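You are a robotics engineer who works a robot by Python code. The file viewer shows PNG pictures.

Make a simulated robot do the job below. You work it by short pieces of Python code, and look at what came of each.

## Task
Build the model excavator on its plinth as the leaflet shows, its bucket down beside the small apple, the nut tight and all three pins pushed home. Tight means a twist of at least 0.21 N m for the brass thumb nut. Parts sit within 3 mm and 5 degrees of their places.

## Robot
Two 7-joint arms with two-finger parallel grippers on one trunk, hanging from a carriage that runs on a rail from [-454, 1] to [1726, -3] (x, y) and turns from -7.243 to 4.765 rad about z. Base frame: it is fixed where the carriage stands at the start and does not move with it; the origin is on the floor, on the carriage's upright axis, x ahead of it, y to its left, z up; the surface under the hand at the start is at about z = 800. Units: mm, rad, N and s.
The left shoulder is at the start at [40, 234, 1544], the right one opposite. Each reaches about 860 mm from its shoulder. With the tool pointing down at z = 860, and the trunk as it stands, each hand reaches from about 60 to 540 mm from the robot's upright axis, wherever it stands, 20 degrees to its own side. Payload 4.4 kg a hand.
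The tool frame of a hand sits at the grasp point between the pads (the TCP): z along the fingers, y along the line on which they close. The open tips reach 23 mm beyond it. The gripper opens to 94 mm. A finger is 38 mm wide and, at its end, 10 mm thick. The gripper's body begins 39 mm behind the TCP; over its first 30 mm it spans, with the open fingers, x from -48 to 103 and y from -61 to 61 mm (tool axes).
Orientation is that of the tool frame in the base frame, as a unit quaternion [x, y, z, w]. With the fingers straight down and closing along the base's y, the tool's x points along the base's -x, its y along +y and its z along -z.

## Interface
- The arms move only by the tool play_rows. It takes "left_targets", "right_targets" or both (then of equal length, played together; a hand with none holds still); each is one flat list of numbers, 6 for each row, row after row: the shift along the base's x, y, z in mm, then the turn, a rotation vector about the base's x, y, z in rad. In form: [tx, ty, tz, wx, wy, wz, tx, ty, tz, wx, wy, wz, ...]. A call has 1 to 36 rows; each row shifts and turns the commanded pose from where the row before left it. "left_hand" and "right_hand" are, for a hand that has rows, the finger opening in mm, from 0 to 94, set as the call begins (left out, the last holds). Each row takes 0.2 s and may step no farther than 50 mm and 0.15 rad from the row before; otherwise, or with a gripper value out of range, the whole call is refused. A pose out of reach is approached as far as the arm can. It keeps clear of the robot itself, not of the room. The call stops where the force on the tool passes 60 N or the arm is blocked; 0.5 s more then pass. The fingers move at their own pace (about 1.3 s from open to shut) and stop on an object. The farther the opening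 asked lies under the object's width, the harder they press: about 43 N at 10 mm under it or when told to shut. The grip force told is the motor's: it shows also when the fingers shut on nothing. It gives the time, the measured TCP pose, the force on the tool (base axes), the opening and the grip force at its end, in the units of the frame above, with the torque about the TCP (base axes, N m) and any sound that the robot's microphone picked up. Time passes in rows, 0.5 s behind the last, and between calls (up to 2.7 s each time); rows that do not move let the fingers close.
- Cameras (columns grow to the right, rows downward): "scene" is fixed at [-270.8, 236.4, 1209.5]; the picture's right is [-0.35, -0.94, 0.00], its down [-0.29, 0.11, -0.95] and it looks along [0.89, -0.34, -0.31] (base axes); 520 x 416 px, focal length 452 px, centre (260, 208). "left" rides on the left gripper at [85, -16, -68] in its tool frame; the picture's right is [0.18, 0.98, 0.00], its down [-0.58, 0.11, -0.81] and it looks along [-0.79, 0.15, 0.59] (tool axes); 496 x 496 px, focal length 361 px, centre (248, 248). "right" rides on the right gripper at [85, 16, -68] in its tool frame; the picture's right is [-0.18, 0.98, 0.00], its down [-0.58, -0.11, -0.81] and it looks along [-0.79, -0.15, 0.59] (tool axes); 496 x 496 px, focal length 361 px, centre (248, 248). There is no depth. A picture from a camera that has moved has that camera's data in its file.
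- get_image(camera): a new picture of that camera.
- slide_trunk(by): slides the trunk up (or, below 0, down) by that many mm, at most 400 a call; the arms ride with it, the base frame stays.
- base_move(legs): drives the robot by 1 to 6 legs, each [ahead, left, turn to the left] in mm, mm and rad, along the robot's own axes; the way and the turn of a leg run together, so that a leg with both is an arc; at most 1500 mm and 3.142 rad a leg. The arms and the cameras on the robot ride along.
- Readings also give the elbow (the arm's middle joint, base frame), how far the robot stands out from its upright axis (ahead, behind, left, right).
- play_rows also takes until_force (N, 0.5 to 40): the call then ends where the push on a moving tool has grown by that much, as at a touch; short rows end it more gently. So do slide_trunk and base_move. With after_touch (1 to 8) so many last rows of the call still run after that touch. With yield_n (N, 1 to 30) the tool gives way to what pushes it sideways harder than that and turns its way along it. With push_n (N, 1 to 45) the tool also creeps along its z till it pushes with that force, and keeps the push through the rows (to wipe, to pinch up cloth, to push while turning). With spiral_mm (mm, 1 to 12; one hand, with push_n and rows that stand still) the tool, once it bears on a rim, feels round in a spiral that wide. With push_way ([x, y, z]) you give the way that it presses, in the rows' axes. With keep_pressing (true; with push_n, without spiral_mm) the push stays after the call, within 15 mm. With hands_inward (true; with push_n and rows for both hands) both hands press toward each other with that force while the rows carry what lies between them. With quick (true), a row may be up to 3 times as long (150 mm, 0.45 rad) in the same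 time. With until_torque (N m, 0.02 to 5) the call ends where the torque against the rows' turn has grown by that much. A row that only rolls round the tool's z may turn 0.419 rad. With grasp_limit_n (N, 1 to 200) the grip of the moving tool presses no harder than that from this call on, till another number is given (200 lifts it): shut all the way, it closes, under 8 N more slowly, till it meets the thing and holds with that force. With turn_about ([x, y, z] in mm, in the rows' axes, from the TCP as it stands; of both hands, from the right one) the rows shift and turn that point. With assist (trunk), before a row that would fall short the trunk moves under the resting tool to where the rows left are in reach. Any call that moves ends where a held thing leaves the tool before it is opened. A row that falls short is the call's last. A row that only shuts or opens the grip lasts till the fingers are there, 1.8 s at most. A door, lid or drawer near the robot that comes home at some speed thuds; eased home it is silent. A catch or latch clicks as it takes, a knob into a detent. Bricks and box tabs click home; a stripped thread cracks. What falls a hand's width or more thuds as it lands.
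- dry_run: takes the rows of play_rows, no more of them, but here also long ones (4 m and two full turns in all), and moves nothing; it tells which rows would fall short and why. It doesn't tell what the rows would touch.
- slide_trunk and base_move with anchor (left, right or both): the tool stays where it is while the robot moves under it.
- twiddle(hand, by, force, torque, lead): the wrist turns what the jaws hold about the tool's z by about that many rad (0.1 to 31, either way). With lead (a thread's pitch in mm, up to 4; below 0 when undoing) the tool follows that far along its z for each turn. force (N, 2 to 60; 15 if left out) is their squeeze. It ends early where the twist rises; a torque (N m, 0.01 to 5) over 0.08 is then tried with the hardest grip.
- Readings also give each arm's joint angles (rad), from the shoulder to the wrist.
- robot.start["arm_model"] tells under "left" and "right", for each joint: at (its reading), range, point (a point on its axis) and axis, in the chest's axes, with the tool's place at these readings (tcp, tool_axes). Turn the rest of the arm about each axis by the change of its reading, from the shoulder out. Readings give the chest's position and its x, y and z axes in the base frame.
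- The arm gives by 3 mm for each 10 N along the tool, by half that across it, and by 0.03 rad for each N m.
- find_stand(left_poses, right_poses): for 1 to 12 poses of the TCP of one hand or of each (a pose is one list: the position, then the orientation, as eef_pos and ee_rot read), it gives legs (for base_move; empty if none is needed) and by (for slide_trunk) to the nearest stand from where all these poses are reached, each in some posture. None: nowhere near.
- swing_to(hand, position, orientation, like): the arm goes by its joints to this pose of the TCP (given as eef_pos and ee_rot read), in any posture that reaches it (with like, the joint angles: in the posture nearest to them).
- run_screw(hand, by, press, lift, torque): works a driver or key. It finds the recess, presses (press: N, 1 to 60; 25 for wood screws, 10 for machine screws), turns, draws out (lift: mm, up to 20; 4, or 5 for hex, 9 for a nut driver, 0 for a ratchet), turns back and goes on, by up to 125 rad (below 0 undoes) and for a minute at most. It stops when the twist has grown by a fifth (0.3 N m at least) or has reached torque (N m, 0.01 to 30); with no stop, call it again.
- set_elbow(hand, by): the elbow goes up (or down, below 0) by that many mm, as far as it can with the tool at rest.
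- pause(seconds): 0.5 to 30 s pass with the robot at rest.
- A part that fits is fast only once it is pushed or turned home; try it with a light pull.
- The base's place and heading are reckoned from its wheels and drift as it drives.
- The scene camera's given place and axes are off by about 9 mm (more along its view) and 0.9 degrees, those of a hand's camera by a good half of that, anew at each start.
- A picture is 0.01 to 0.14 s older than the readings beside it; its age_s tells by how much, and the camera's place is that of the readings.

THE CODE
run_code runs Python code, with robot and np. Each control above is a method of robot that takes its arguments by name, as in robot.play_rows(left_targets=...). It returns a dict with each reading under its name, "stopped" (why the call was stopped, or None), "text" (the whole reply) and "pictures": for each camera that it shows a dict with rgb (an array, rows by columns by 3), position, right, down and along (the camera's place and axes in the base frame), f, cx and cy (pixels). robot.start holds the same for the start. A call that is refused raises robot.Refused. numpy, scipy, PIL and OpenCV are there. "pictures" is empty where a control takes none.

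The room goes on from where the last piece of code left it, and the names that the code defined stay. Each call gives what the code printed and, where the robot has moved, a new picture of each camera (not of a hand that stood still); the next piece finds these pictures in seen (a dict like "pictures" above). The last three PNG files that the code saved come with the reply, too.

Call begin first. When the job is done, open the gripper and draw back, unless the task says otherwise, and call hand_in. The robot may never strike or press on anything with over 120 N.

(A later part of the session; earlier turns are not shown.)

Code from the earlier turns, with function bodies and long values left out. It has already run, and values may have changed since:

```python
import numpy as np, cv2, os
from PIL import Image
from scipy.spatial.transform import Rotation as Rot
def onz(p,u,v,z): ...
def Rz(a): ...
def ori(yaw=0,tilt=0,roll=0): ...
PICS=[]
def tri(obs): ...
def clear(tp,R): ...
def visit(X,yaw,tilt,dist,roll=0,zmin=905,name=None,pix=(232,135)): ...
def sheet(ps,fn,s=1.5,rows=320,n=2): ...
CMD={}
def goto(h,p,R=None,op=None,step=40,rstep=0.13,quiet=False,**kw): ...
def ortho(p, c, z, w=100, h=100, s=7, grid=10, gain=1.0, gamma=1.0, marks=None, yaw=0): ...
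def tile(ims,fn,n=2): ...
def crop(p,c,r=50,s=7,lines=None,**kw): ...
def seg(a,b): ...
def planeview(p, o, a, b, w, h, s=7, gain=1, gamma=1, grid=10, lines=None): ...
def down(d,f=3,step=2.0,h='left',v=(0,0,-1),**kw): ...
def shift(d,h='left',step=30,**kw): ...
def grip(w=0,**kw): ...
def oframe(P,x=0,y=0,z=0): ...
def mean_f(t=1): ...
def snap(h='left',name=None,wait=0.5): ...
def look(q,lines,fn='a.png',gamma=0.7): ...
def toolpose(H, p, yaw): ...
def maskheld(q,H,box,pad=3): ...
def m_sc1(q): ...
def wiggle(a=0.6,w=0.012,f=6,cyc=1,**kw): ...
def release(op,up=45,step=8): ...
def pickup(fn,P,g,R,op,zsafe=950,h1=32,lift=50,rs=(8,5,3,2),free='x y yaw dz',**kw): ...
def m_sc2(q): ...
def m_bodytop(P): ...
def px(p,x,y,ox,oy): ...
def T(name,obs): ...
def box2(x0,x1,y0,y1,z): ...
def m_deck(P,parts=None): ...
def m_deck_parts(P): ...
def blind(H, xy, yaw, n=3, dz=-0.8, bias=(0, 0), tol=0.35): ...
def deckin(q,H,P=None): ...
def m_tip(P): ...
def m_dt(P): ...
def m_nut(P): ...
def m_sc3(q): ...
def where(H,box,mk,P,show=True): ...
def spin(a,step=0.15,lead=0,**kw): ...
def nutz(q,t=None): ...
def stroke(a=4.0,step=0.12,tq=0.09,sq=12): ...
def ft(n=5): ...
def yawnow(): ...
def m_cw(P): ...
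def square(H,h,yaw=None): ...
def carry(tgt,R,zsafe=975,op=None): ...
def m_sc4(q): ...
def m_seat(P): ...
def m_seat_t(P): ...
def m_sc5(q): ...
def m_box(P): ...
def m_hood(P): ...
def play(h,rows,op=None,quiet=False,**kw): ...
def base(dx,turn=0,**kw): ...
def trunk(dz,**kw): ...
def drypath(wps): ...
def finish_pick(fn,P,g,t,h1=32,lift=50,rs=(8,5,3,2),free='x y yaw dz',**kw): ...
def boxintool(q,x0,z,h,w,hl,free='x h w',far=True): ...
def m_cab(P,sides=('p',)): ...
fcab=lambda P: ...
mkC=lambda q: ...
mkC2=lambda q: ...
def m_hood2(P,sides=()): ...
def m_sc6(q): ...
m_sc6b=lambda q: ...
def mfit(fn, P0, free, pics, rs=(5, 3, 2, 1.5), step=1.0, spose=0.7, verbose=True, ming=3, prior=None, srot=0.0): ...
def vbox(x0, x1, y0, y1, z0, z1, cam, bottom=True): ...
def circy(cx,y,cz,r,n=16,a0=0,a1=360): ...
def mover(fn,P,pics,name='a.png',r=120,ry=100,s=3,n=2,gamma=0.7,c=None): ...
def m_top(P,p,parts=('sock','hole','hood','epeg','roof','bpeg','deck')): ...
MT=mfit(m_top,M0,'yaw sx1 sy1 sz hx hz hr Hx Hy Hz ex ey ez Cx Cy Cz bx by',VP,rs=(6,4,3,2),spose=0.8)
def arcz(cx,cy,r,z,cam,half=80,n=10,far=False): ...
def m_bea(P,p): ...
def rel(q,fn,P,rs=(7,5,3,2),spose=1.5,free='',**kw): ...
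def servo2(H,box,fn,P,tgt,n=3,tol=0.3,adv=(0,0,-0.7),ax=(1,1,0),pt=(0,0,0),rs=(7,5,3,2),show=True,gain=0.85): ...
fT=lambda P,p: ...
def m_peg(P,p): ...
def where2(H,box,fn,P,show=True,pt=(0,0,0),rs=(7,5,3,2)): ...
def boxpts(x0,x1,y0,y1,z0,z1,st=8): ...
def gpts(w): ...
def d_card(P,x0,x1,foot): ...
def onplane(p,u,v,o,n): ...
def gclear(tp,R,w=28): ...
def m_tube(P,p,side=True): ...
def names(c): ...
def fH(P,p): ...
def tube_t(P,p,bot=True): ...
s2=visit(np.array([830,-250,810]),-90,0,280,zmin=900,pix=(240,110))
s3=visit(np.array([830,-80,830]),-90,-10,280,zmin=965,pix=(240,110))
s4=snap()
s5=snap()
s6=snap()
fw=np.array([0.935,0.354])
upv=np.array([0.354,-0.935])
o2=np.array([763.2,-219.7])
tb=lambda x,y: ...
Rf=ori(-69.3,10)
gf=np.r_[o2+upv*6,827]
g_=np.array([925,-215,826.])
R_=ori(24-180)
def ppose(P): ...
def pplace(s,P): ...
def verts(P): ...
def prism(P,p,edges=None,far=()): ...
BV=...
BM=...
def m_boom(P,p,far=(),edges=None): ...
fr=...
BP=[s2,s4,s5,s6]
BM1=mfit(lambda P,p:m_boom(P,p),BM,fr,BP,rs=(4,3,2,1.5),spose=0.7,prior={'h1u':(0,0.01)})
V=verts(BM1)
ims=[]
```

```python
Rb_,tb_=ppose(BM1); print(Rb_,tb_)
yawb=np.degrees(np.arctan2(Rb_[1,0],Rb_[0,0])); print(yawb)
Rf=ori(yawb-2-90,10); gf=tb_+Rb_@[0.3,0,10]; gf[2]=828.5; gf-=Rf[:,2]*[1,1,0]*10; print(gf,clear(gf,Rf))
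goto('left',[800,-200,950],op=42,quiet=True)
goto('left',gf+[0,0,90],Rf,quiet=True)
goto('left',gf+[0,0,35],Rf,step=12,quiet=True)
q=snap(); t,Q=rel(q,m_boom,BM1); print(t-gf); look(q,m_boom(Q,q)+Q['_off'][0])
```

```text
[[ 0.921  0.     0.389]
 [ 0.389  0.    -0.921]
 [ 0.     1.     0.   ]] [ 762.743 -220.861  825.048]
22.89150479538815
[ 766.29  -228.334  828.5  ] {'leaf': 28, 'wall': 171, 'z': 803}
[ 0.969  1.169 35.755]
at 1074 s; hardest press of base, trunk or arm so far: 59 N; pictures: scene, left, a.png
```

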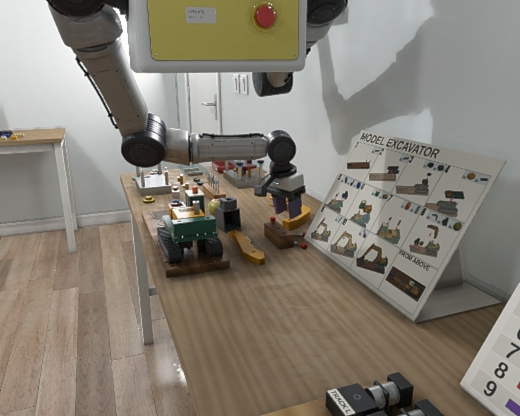

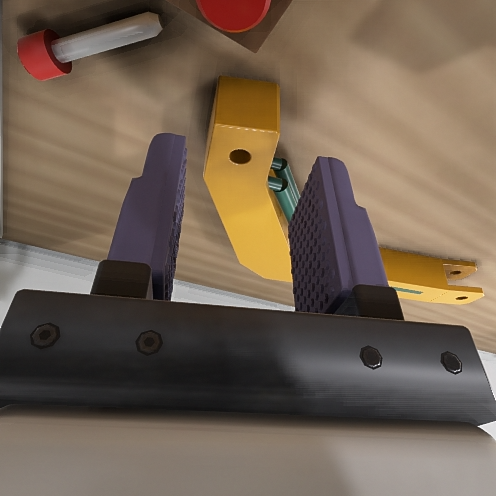

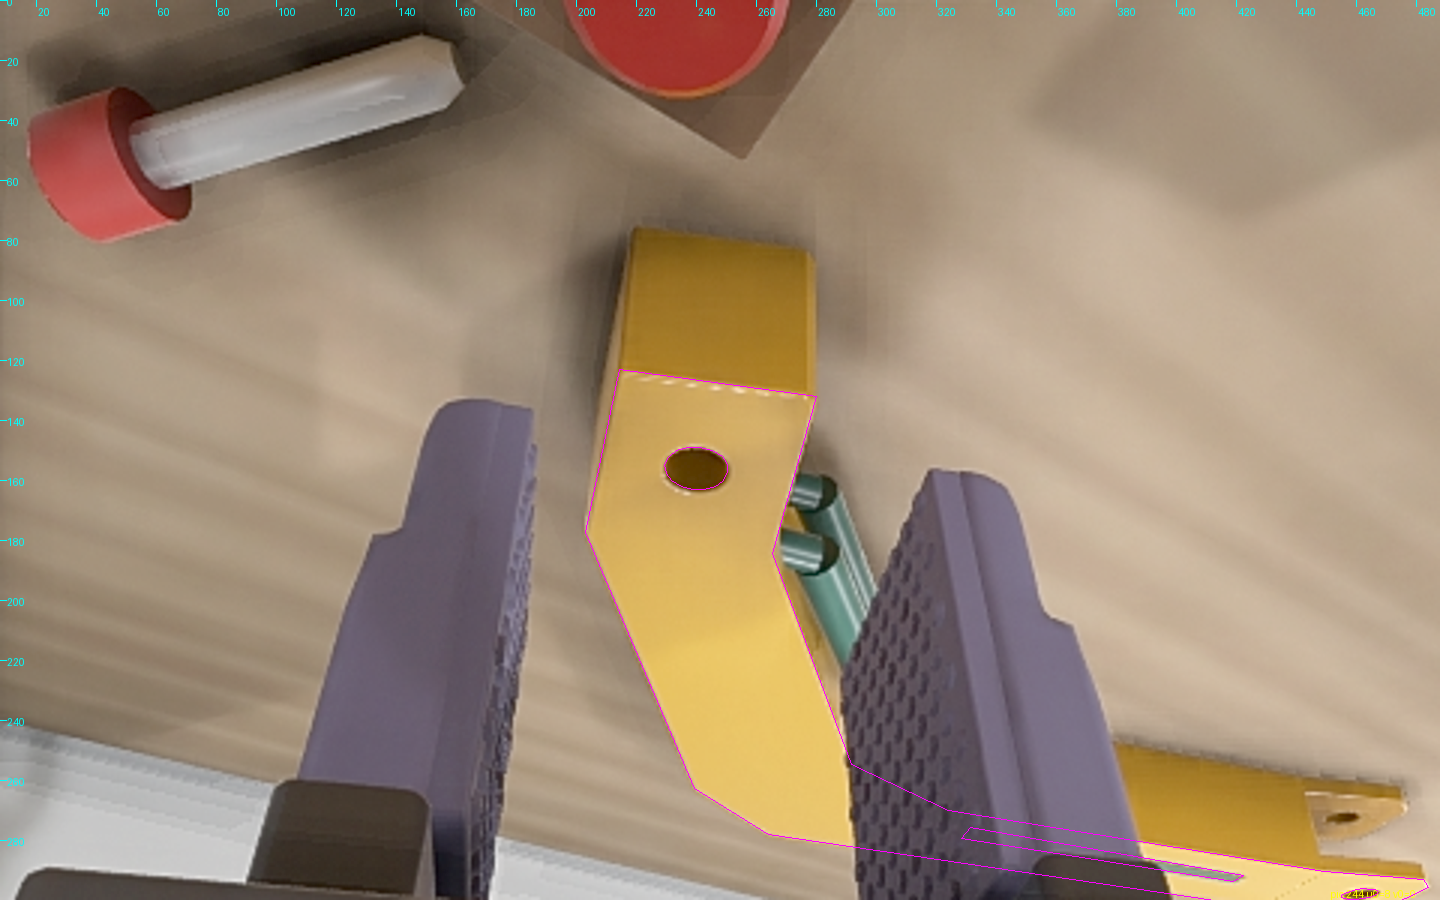

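```python
qf=q; print(q['position'])
tile([crop(s3,(240,140),110,3.3),crop(s4,(70,60),70,5.2),crop(s5,(80,70),70,5.2),crop(PICS[217],(240,210),130,2.8)],'a.png',2)
print(tri([(s4,14,36),(s5,94.5,14),(qf,233,3)]))
```

```text
[ 717.544 -138.625  920.958]
(array([ 733.084, -173.036,  849.424]), [4.7, 3.5, 11.9])
at 1074 s; hardest press of base, trunk or arm so far: 59 N; pictures: a.png
```

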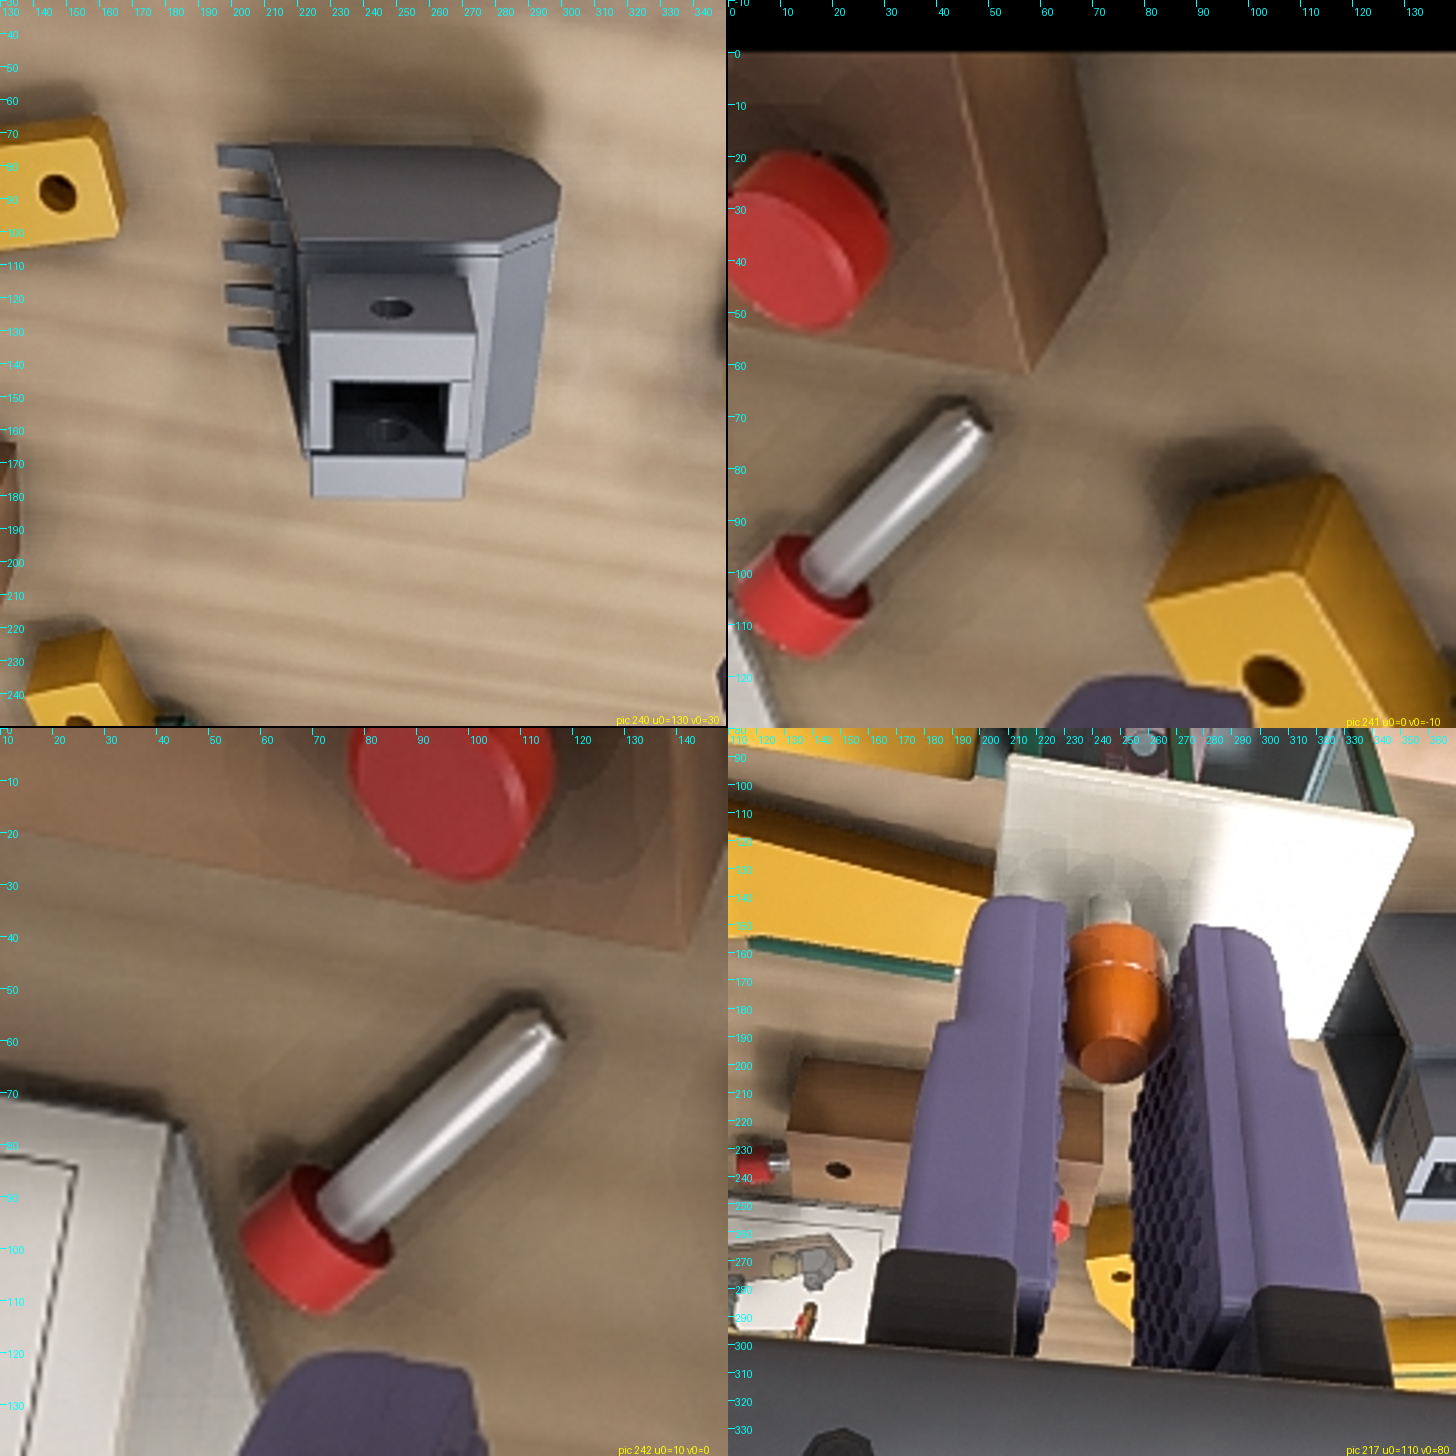

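```python
print('pin',tri([(s4,11,40),(s5,95,14),(PICS[187],212,287)]))
print('block',tri([(s4,58,62),(s5,141,43),(qf,255,53)]))
p=PICS[217]
for a,b in [((223,131),(362,226)),((273,131),(405,227)),((270,180),(390,256)),((224,180),(351,255))]: print('bucket',tri([(s3,*a),(p,*b)]))
for uv in [(196,75),(198,134),(212,73),(280,75),(300,87)]: print(onz(s3,*uv,802).round(1))
print('apple',tri([(s3,394,156),(PICS[188],478,218)]),onz(s3,388,143,822))
print('wood block',onz(s3,461,202,800),onz(s3,488,168,830),onz(s3,475,221,830))
```

```text
pin (array([ 730.551, -175.568,  843.471]), [2.3, 1.7, 2.1])
block (array([ 747.962, -190.293,  833.528]), [0.7, 1.3, 1.7])
bucket (array([818.212, -71.148, 880.903]), [0.2, 0.1])
bucket (array([848.06 , -65.951, 881.924]), [0.5, 0.4])
bucket (array([853.907, -99.81 , 882.516]), [0.1, 0.1])
bucket (array([ 823.599, -104.666,  881.88 ]), [0.4, 0.4])
[796.4 -67.9 802. ]
[ 801.8 -114.7  802. ]
[808.1 -64.4 802. ]
[859.  -57.4 802. ]
[876.4 -63.4 802. ]
apple (array([951.788, -83.838, 848.005]), [4.0, 3.6]) [955.015 -87.915 822.   ]
wood block [1070.431 -146.48   800.   ] [1045.552  -92.308  830.   ] [1070.064 -146.893  830.   ]
at 1074 s; hardest press of base, trunk or arm so far: 59 N; pictures: none, as the robot has not moved
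```

```python
print('lying pin tip',onz(s5,113,55,803.5),onz(qf,160,25,803.5))
grip(37,quiet=True)
shift([-0.5,-1.5,0],quiet=True)
r=shift([0,0,-30],step=4,quiet=True,until_force=3); print(r['stopped'])
q=snap(); t,Q=rel(q,m_boom,BM1); print(t-gf); look(q,m_boom(Q,q)+Q['_off'][0])
```

```text
lying pin tip [ 724.888 -214.323  803.5  ] [ 727.235 -217.054  803.5  ]
None
[ 0.012 -0.212  4.104]
at 1078 s; hardest press of base, trunk or arm so far: 59 N; pictures: scene, left, a.png
```

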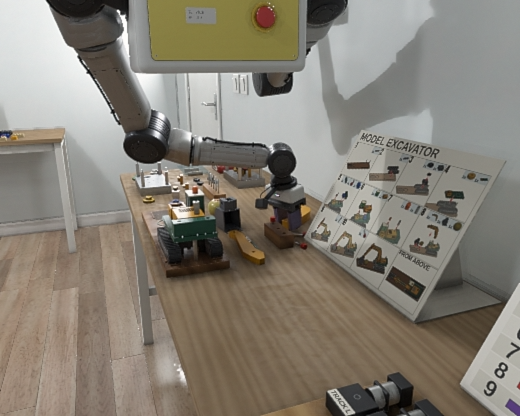

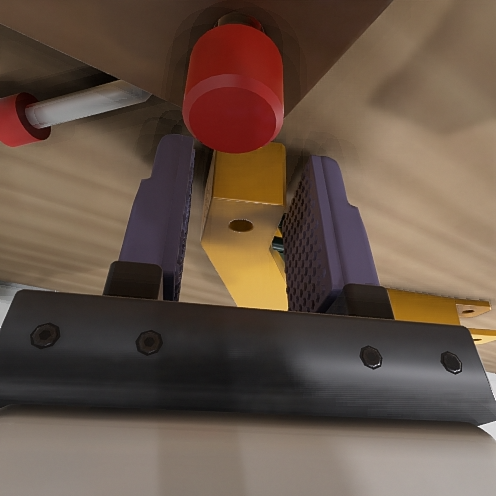

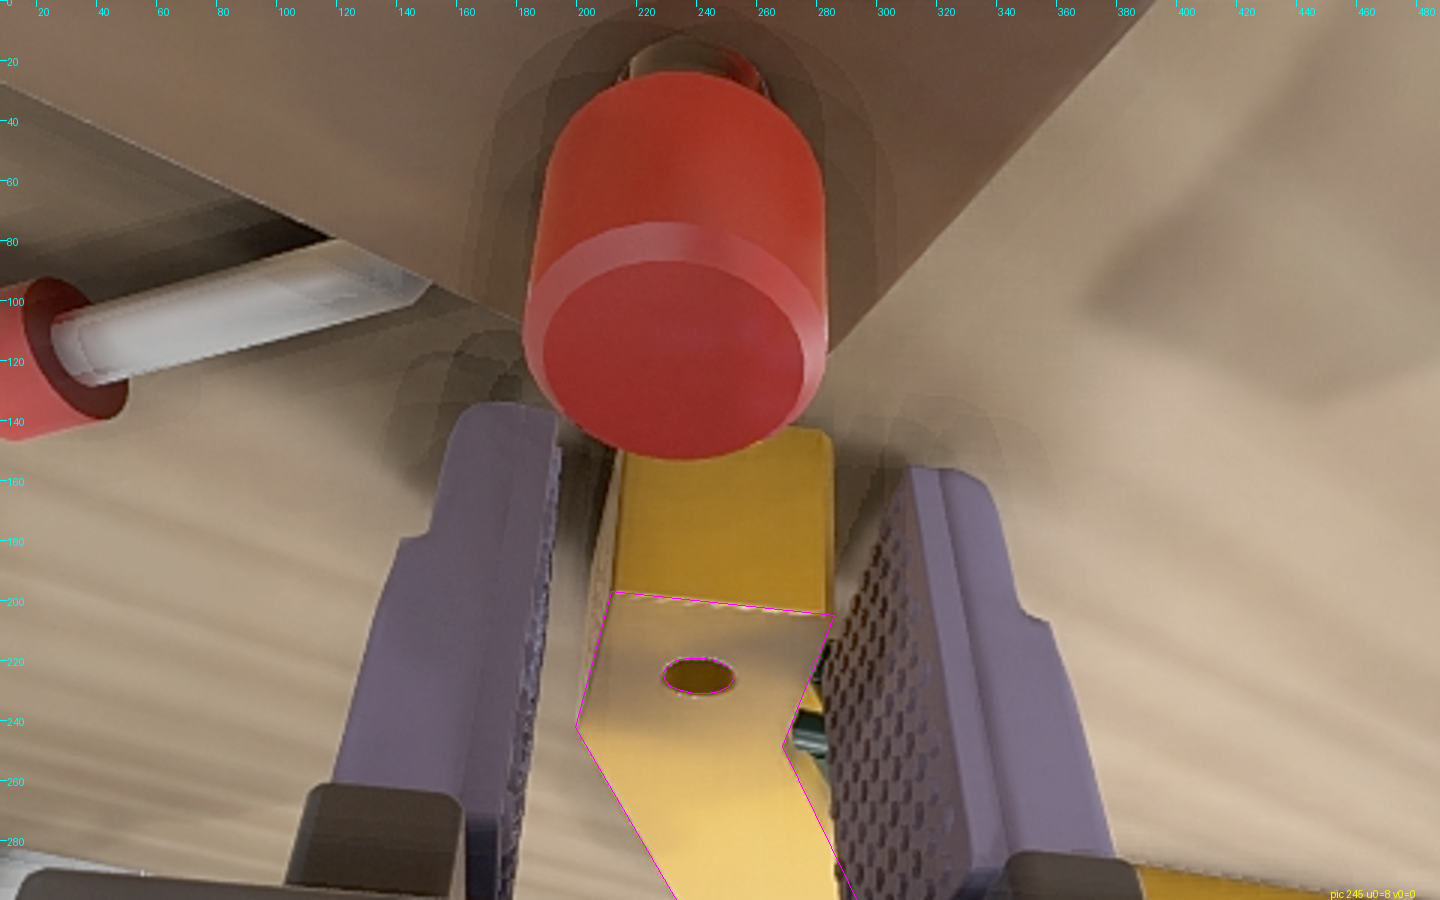

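```python
shift([0,0,-3],step=1.5,quiet=True,until_force=3)
grip(0,grasp_limit_n=200)
shift([0,0,6],step=3,quiet=True); mean_f()
r=shift([26,0,0],step=5,quiet=True,until_force=4); print(r['stopped'])
c=CMD['left'][0]
r=goto('left',c+[-2,66,0],Rz(9)@Rf,step=6,rstep=0.02,quiet=True,until_force=4); print(r['stopped']); mean_f()
q=snap(); look(q,None)
```

```text
left p [ 766.8 -228.5  829.4] yaw -69.0 z [ 0.061 -0.161 -0.985] F [0.0, -0.3, 0.1] T [0.05, -0.04, 0.02] w 26.5 gf 42.8 | stop: None 
meanF [0.19, 0.05, -0.79] T [0.05, 0.11, 0.03] w 26.5 gf 43.2
None
None
meanF [0.17, 0.03, -0.58] T [0.05, 0.08, 0.01] w 26.5 gf 43.0
at 1088 s; hardest press of base, trunk or arm so far: 59 N; pictures: scene, left, a.png
```

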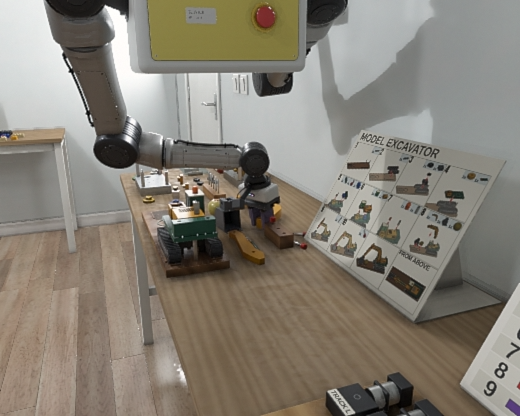

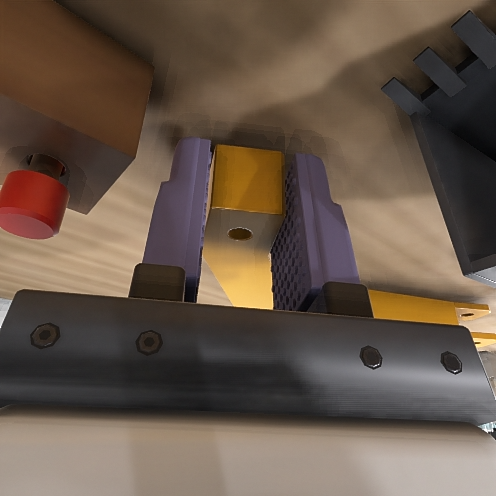

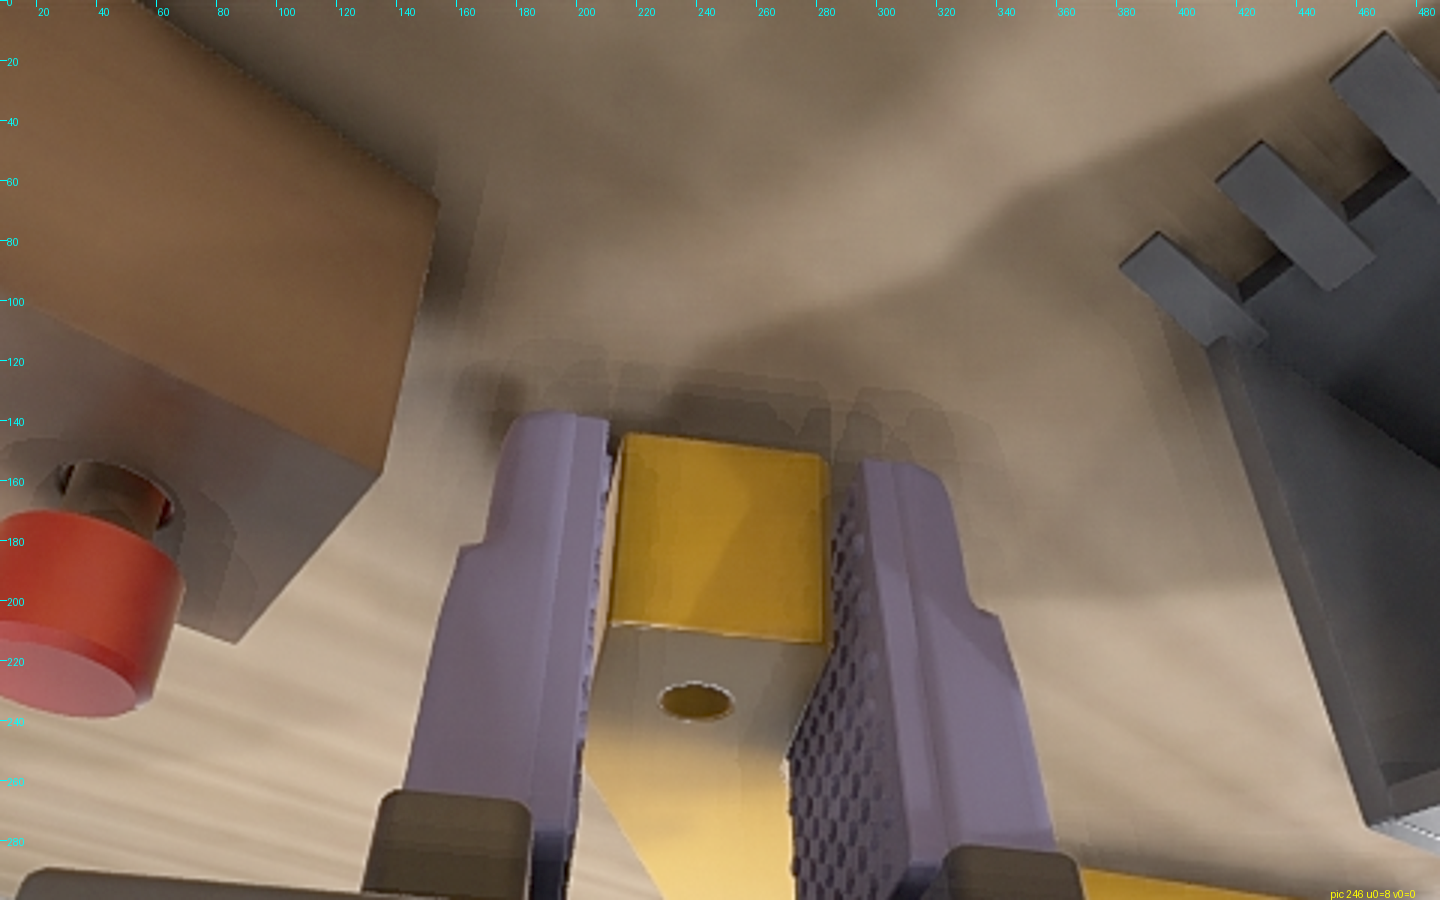

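```python
r=down(10,2.5,step=0.8,quiet=True); print(r['stopped'])
grip(36,quiet=True); q0=snap()
shift([0,0,90],step=10,quiet=True)
goto('left',[880,-150,960],ori(-90),op=94,quiet=True); s7=snap()
goto('left',[940,-180,940],ori(-110),quiet=True); s8=snap()
dR=q0['TR']@PICS[245]['TR'].T; tn=q0['TP']+dR@(tb_+[0,0,0]-PICS[245]['TP']); print(tn)
BM2=dict(BM1,x=tn[0],y=tn[1],z=825,rz=BM1['rz']+9)
BM2=mfit(m_boom,BM2,'x y rz',[s7,s8],rs=(12,8,5,3),spose=0.01)
BM2=mfit(m_boom,BM2,'x y z rz',[s7,s8],rs=(3,2),spose=0.7)
mover(m_boom,BM2,[s7,s8],r=220,ry=120,s=1.7)
```

```text
left p [ 789.7 -163.9  829.6] yaw -60.2 z [ 0.091 -0.149 -0.985] F [0.1, -0.2, -0.9] T [0.03, 0.09, 0.02] w 26.5 gf 42.4 | stop: stopped in row 10 (left hand): the force on the tool changed by as much as was asked; the commanded pose now lies on the row's line, as far along as the tool got 
   !! ["stopped in row 10 (left hand): the force on the tool changed by as much as was asked; the commanded pose now lies on the row's line, as far along as the tool got"]
stopped in row 10 (left hand): the force on the tool changed by as much as was asked; the commanded pose now lies on the row's line, as far along as the tool got
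[ 784.975 -156.41   822.691]
x=785.49(0.02) y=-156.81(0.02) rz=10.88(0.01) | n [847, 671] rms 0.34 off [[-0.0, -0.0, 0.0], [0.0, 0.0, -0.0]]
x=785.56(0.50) y=-157.08(0.50) z=824.56(0.50) rz=10.88(0.01) | n [843, 672] rms 0.22 off [[-0.2, 0.0, 0.2], [0.2, -0.0, -0.2]]
at 1098 s; hardest press of base, trunk or arm so far: 59 N; pictures: scene, left, a.png
```

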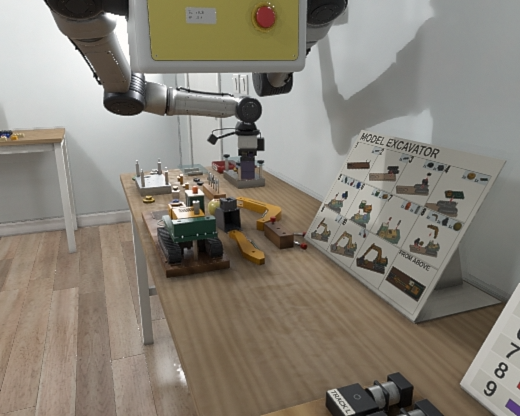

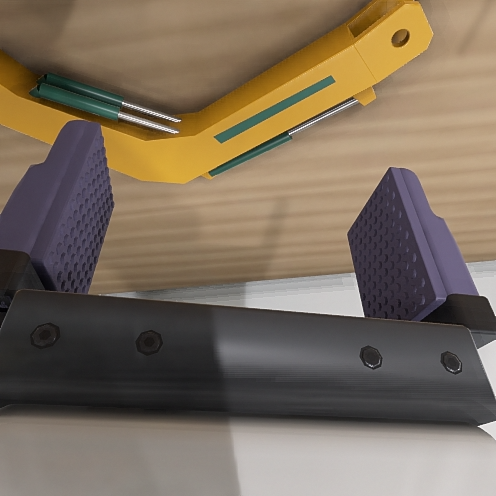

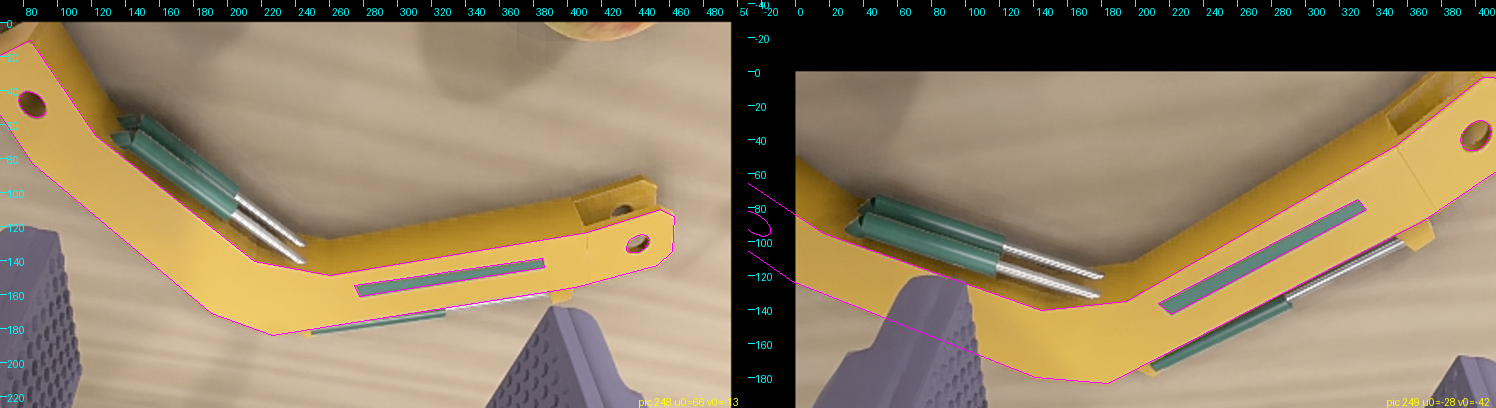

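```python
goto('left',[920,-100,1000],ori(-90),quiet=True)
v1=visit(np.array([925,65,822]),-90,-10,240,zmin=900,pix=(240,130))
v2=visit(np.array([925,65,822]),-90,25,220,zmin=860,pix=(240,130))
goto('left',[900,80,1020],ori(-130),quiet=True)
v3=visit(oframe(MT,54,11,900),-180,-10,200,zmin=965,pix=(240,130))
goto('left',[880,20,1020],ori(-130),quiet=True)
v4=visit(np.array([838,-85,860]),-90,0,185,zmin=895,pix=(240,130))
sheet([v1,v2,v3,v4],'a.png')
```

```text
pic 250 [925  65 822] -90 -10 {'leaf': 314, 'wall': 454, 'z': 925} q [1.031, 0.49, -1.785, 2.08, 0.942, -1.597, 0.12]
pic 251 [925  65 822] -90 25 {'leaf': 337, 'wall': 575, 'z': 875} q [0.862, 0.869, -1.724, 2.054, 0.922, -0.803, -0.271]
  DRY left hand would fall short: row 7 (row 7: joint 4 at its end (1 is at the shoulder); short by 21.0 mm and 0.122 rad; the last pose is in reach with the trunk moved by 50.0 mm; with assist the robot looks for a place from which the rows are in reach)
pic 252 [838 -85 860] -90 0 {'leaf': 173, 'wall': 331, 'z': 915} q [0.894, 0.112, -1.798, 1.965, 0.841, -1.585, 0.361]
at 1109 s; hardest press of base, trunk or arm so far: 59 N; pictures: scene, left, a.png
```

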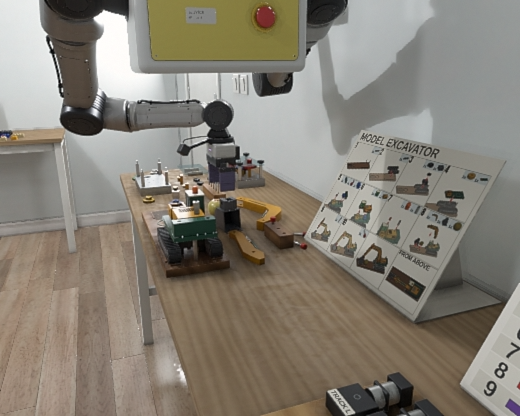

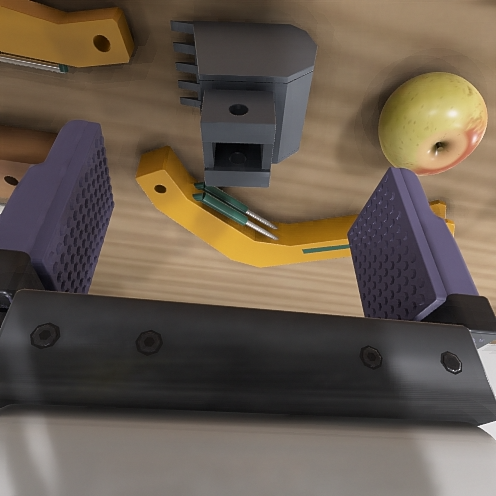

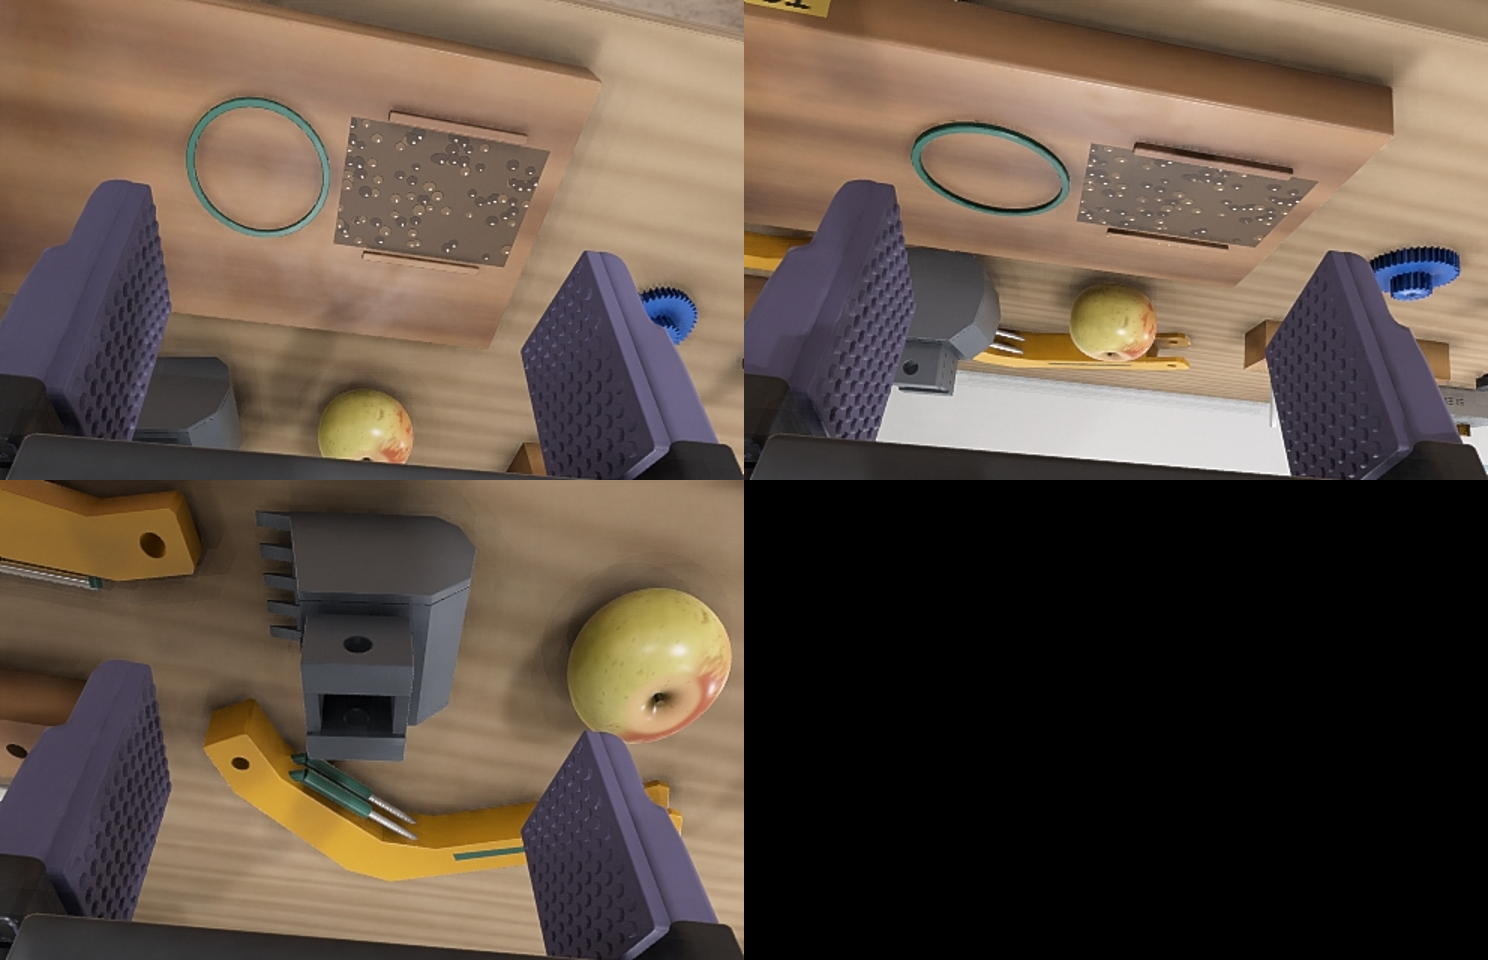

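```python
v5=visit(np.array([680,-70,815]),-90,-15,300,zmin=985,pix=(240,130))
tile([ortho(v1,(940,66),821,w=190,h=150,s=3.9),ortho(v2,(940,66),821,w=190,h=150,s=3.9),ortho(v4,(838,-85),881.5,w=95,h=75,s=7.8,gamma=0.6),ortho(s3,(838,-85),881.5,w=95,h=75,s=7.8,gamma=0.6)],'a.png')
tile([ortho(p,(680,-75),815,w=230,h=70,s=6.4) for p in (PICS[236],PICS[172],v5) if p is not None],'b.png',1)
```

```text
skip [680 -70 815] -90 -15 {'leaf': 226, 'wall': 310, 'z': 975}
at 1109 s; hardest press of base, trunk or arm so far: 59 N; pictures: a.png, b.png
```

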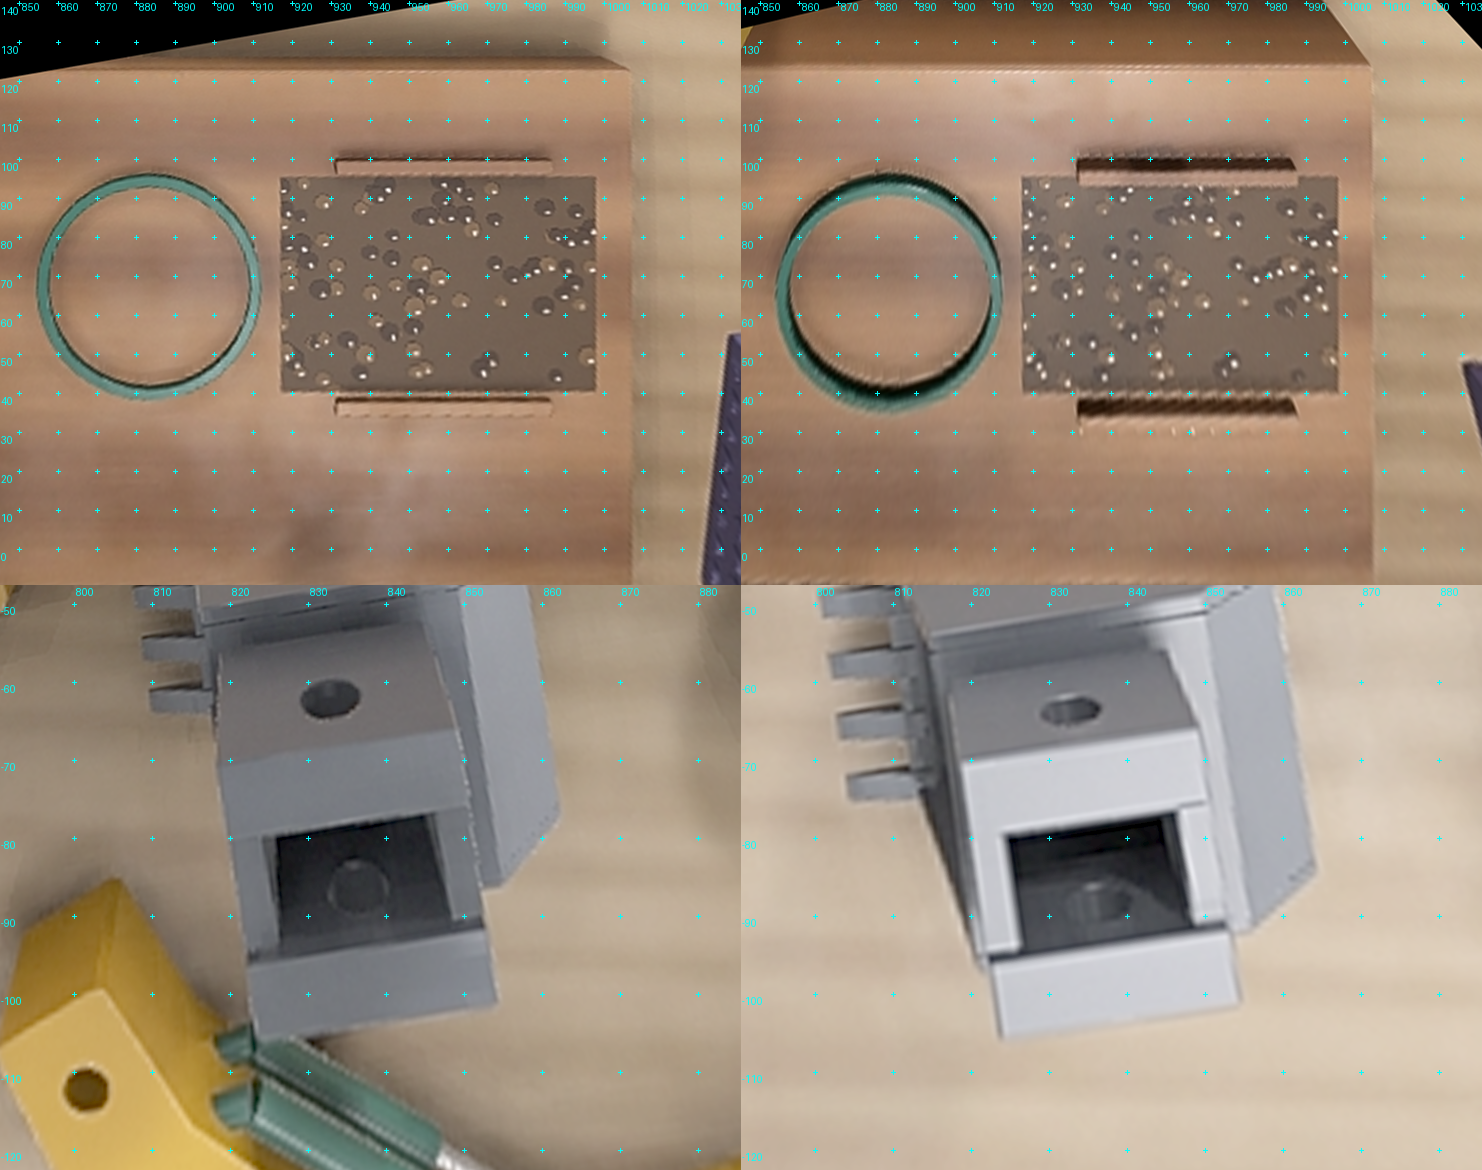

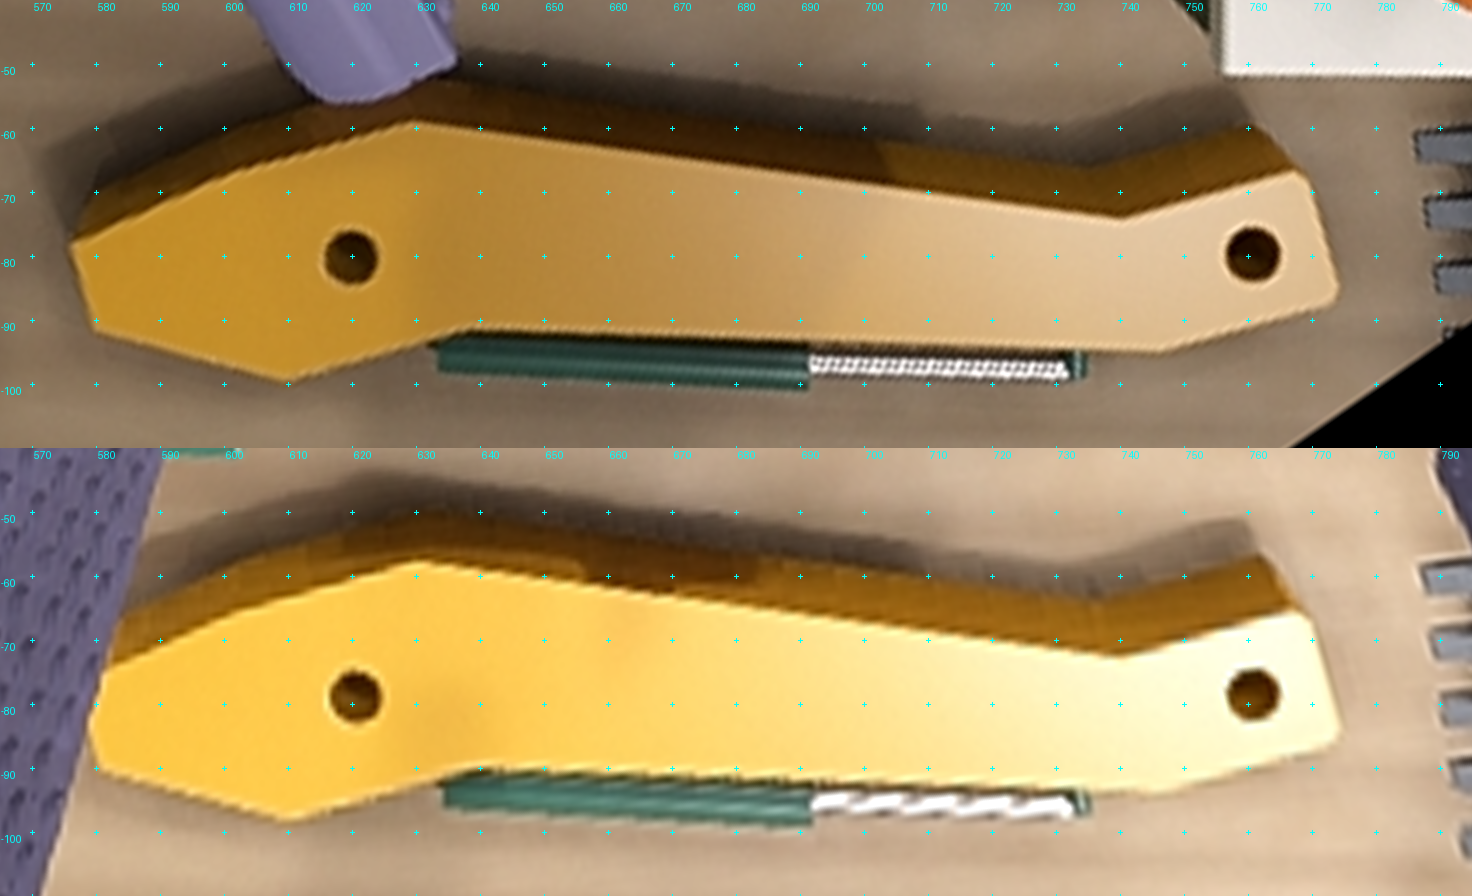

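```python
goto('left',[870,-20,980],ori(-85,10),quiet=True)
v5=visit(np.array([838,-70,850]),-81,25,190,zmin=880,pix=(240,140))
goto('left',[870,-40,990],ori(-120,10),quiet=True)
v6=visit(np.array([845,-85,850]),-171,5,200,zmin=895,pix=(240,140))
goto('left',CMD['left'][0]+[0,0,30],ori(-120,0),quiet=True)
bo=np.array([836,-85.3,0]); bx=Rz(9)[:,0]; by=Rz(9)[:,1]
ims=[planeview(p,bo+by*27+[0,0,830],bx,[0,0,1],100,80,s=7.4,gamma=0.6) for p in (v5,v4)]+[crop(v5,(240,140),123,3,ry=100,gamma=0.6),crop(v6,(240,140),123,3,ry=100,gamma=0.6)]
tile(ims,'a.png')
```

```text
pic 253 [838 -70 850] -81 25 {'leaf': 196, 'wall': 406, 'z': 884} q [0.719, 0.464, -1.777, 2.143, 0.449, -1.14, 0.408]
pic 254 [845 -85 850] -171 5 {'leaf': 166, 'wall': 312, 'z': 910} q [1.199, 0.038, -2.018, 1.836, 1.143, -1.218, -1.042]
at 1117 s; hardest press of base, trunk or arm so far: 59 N; pictures: scene, left, a.png
```

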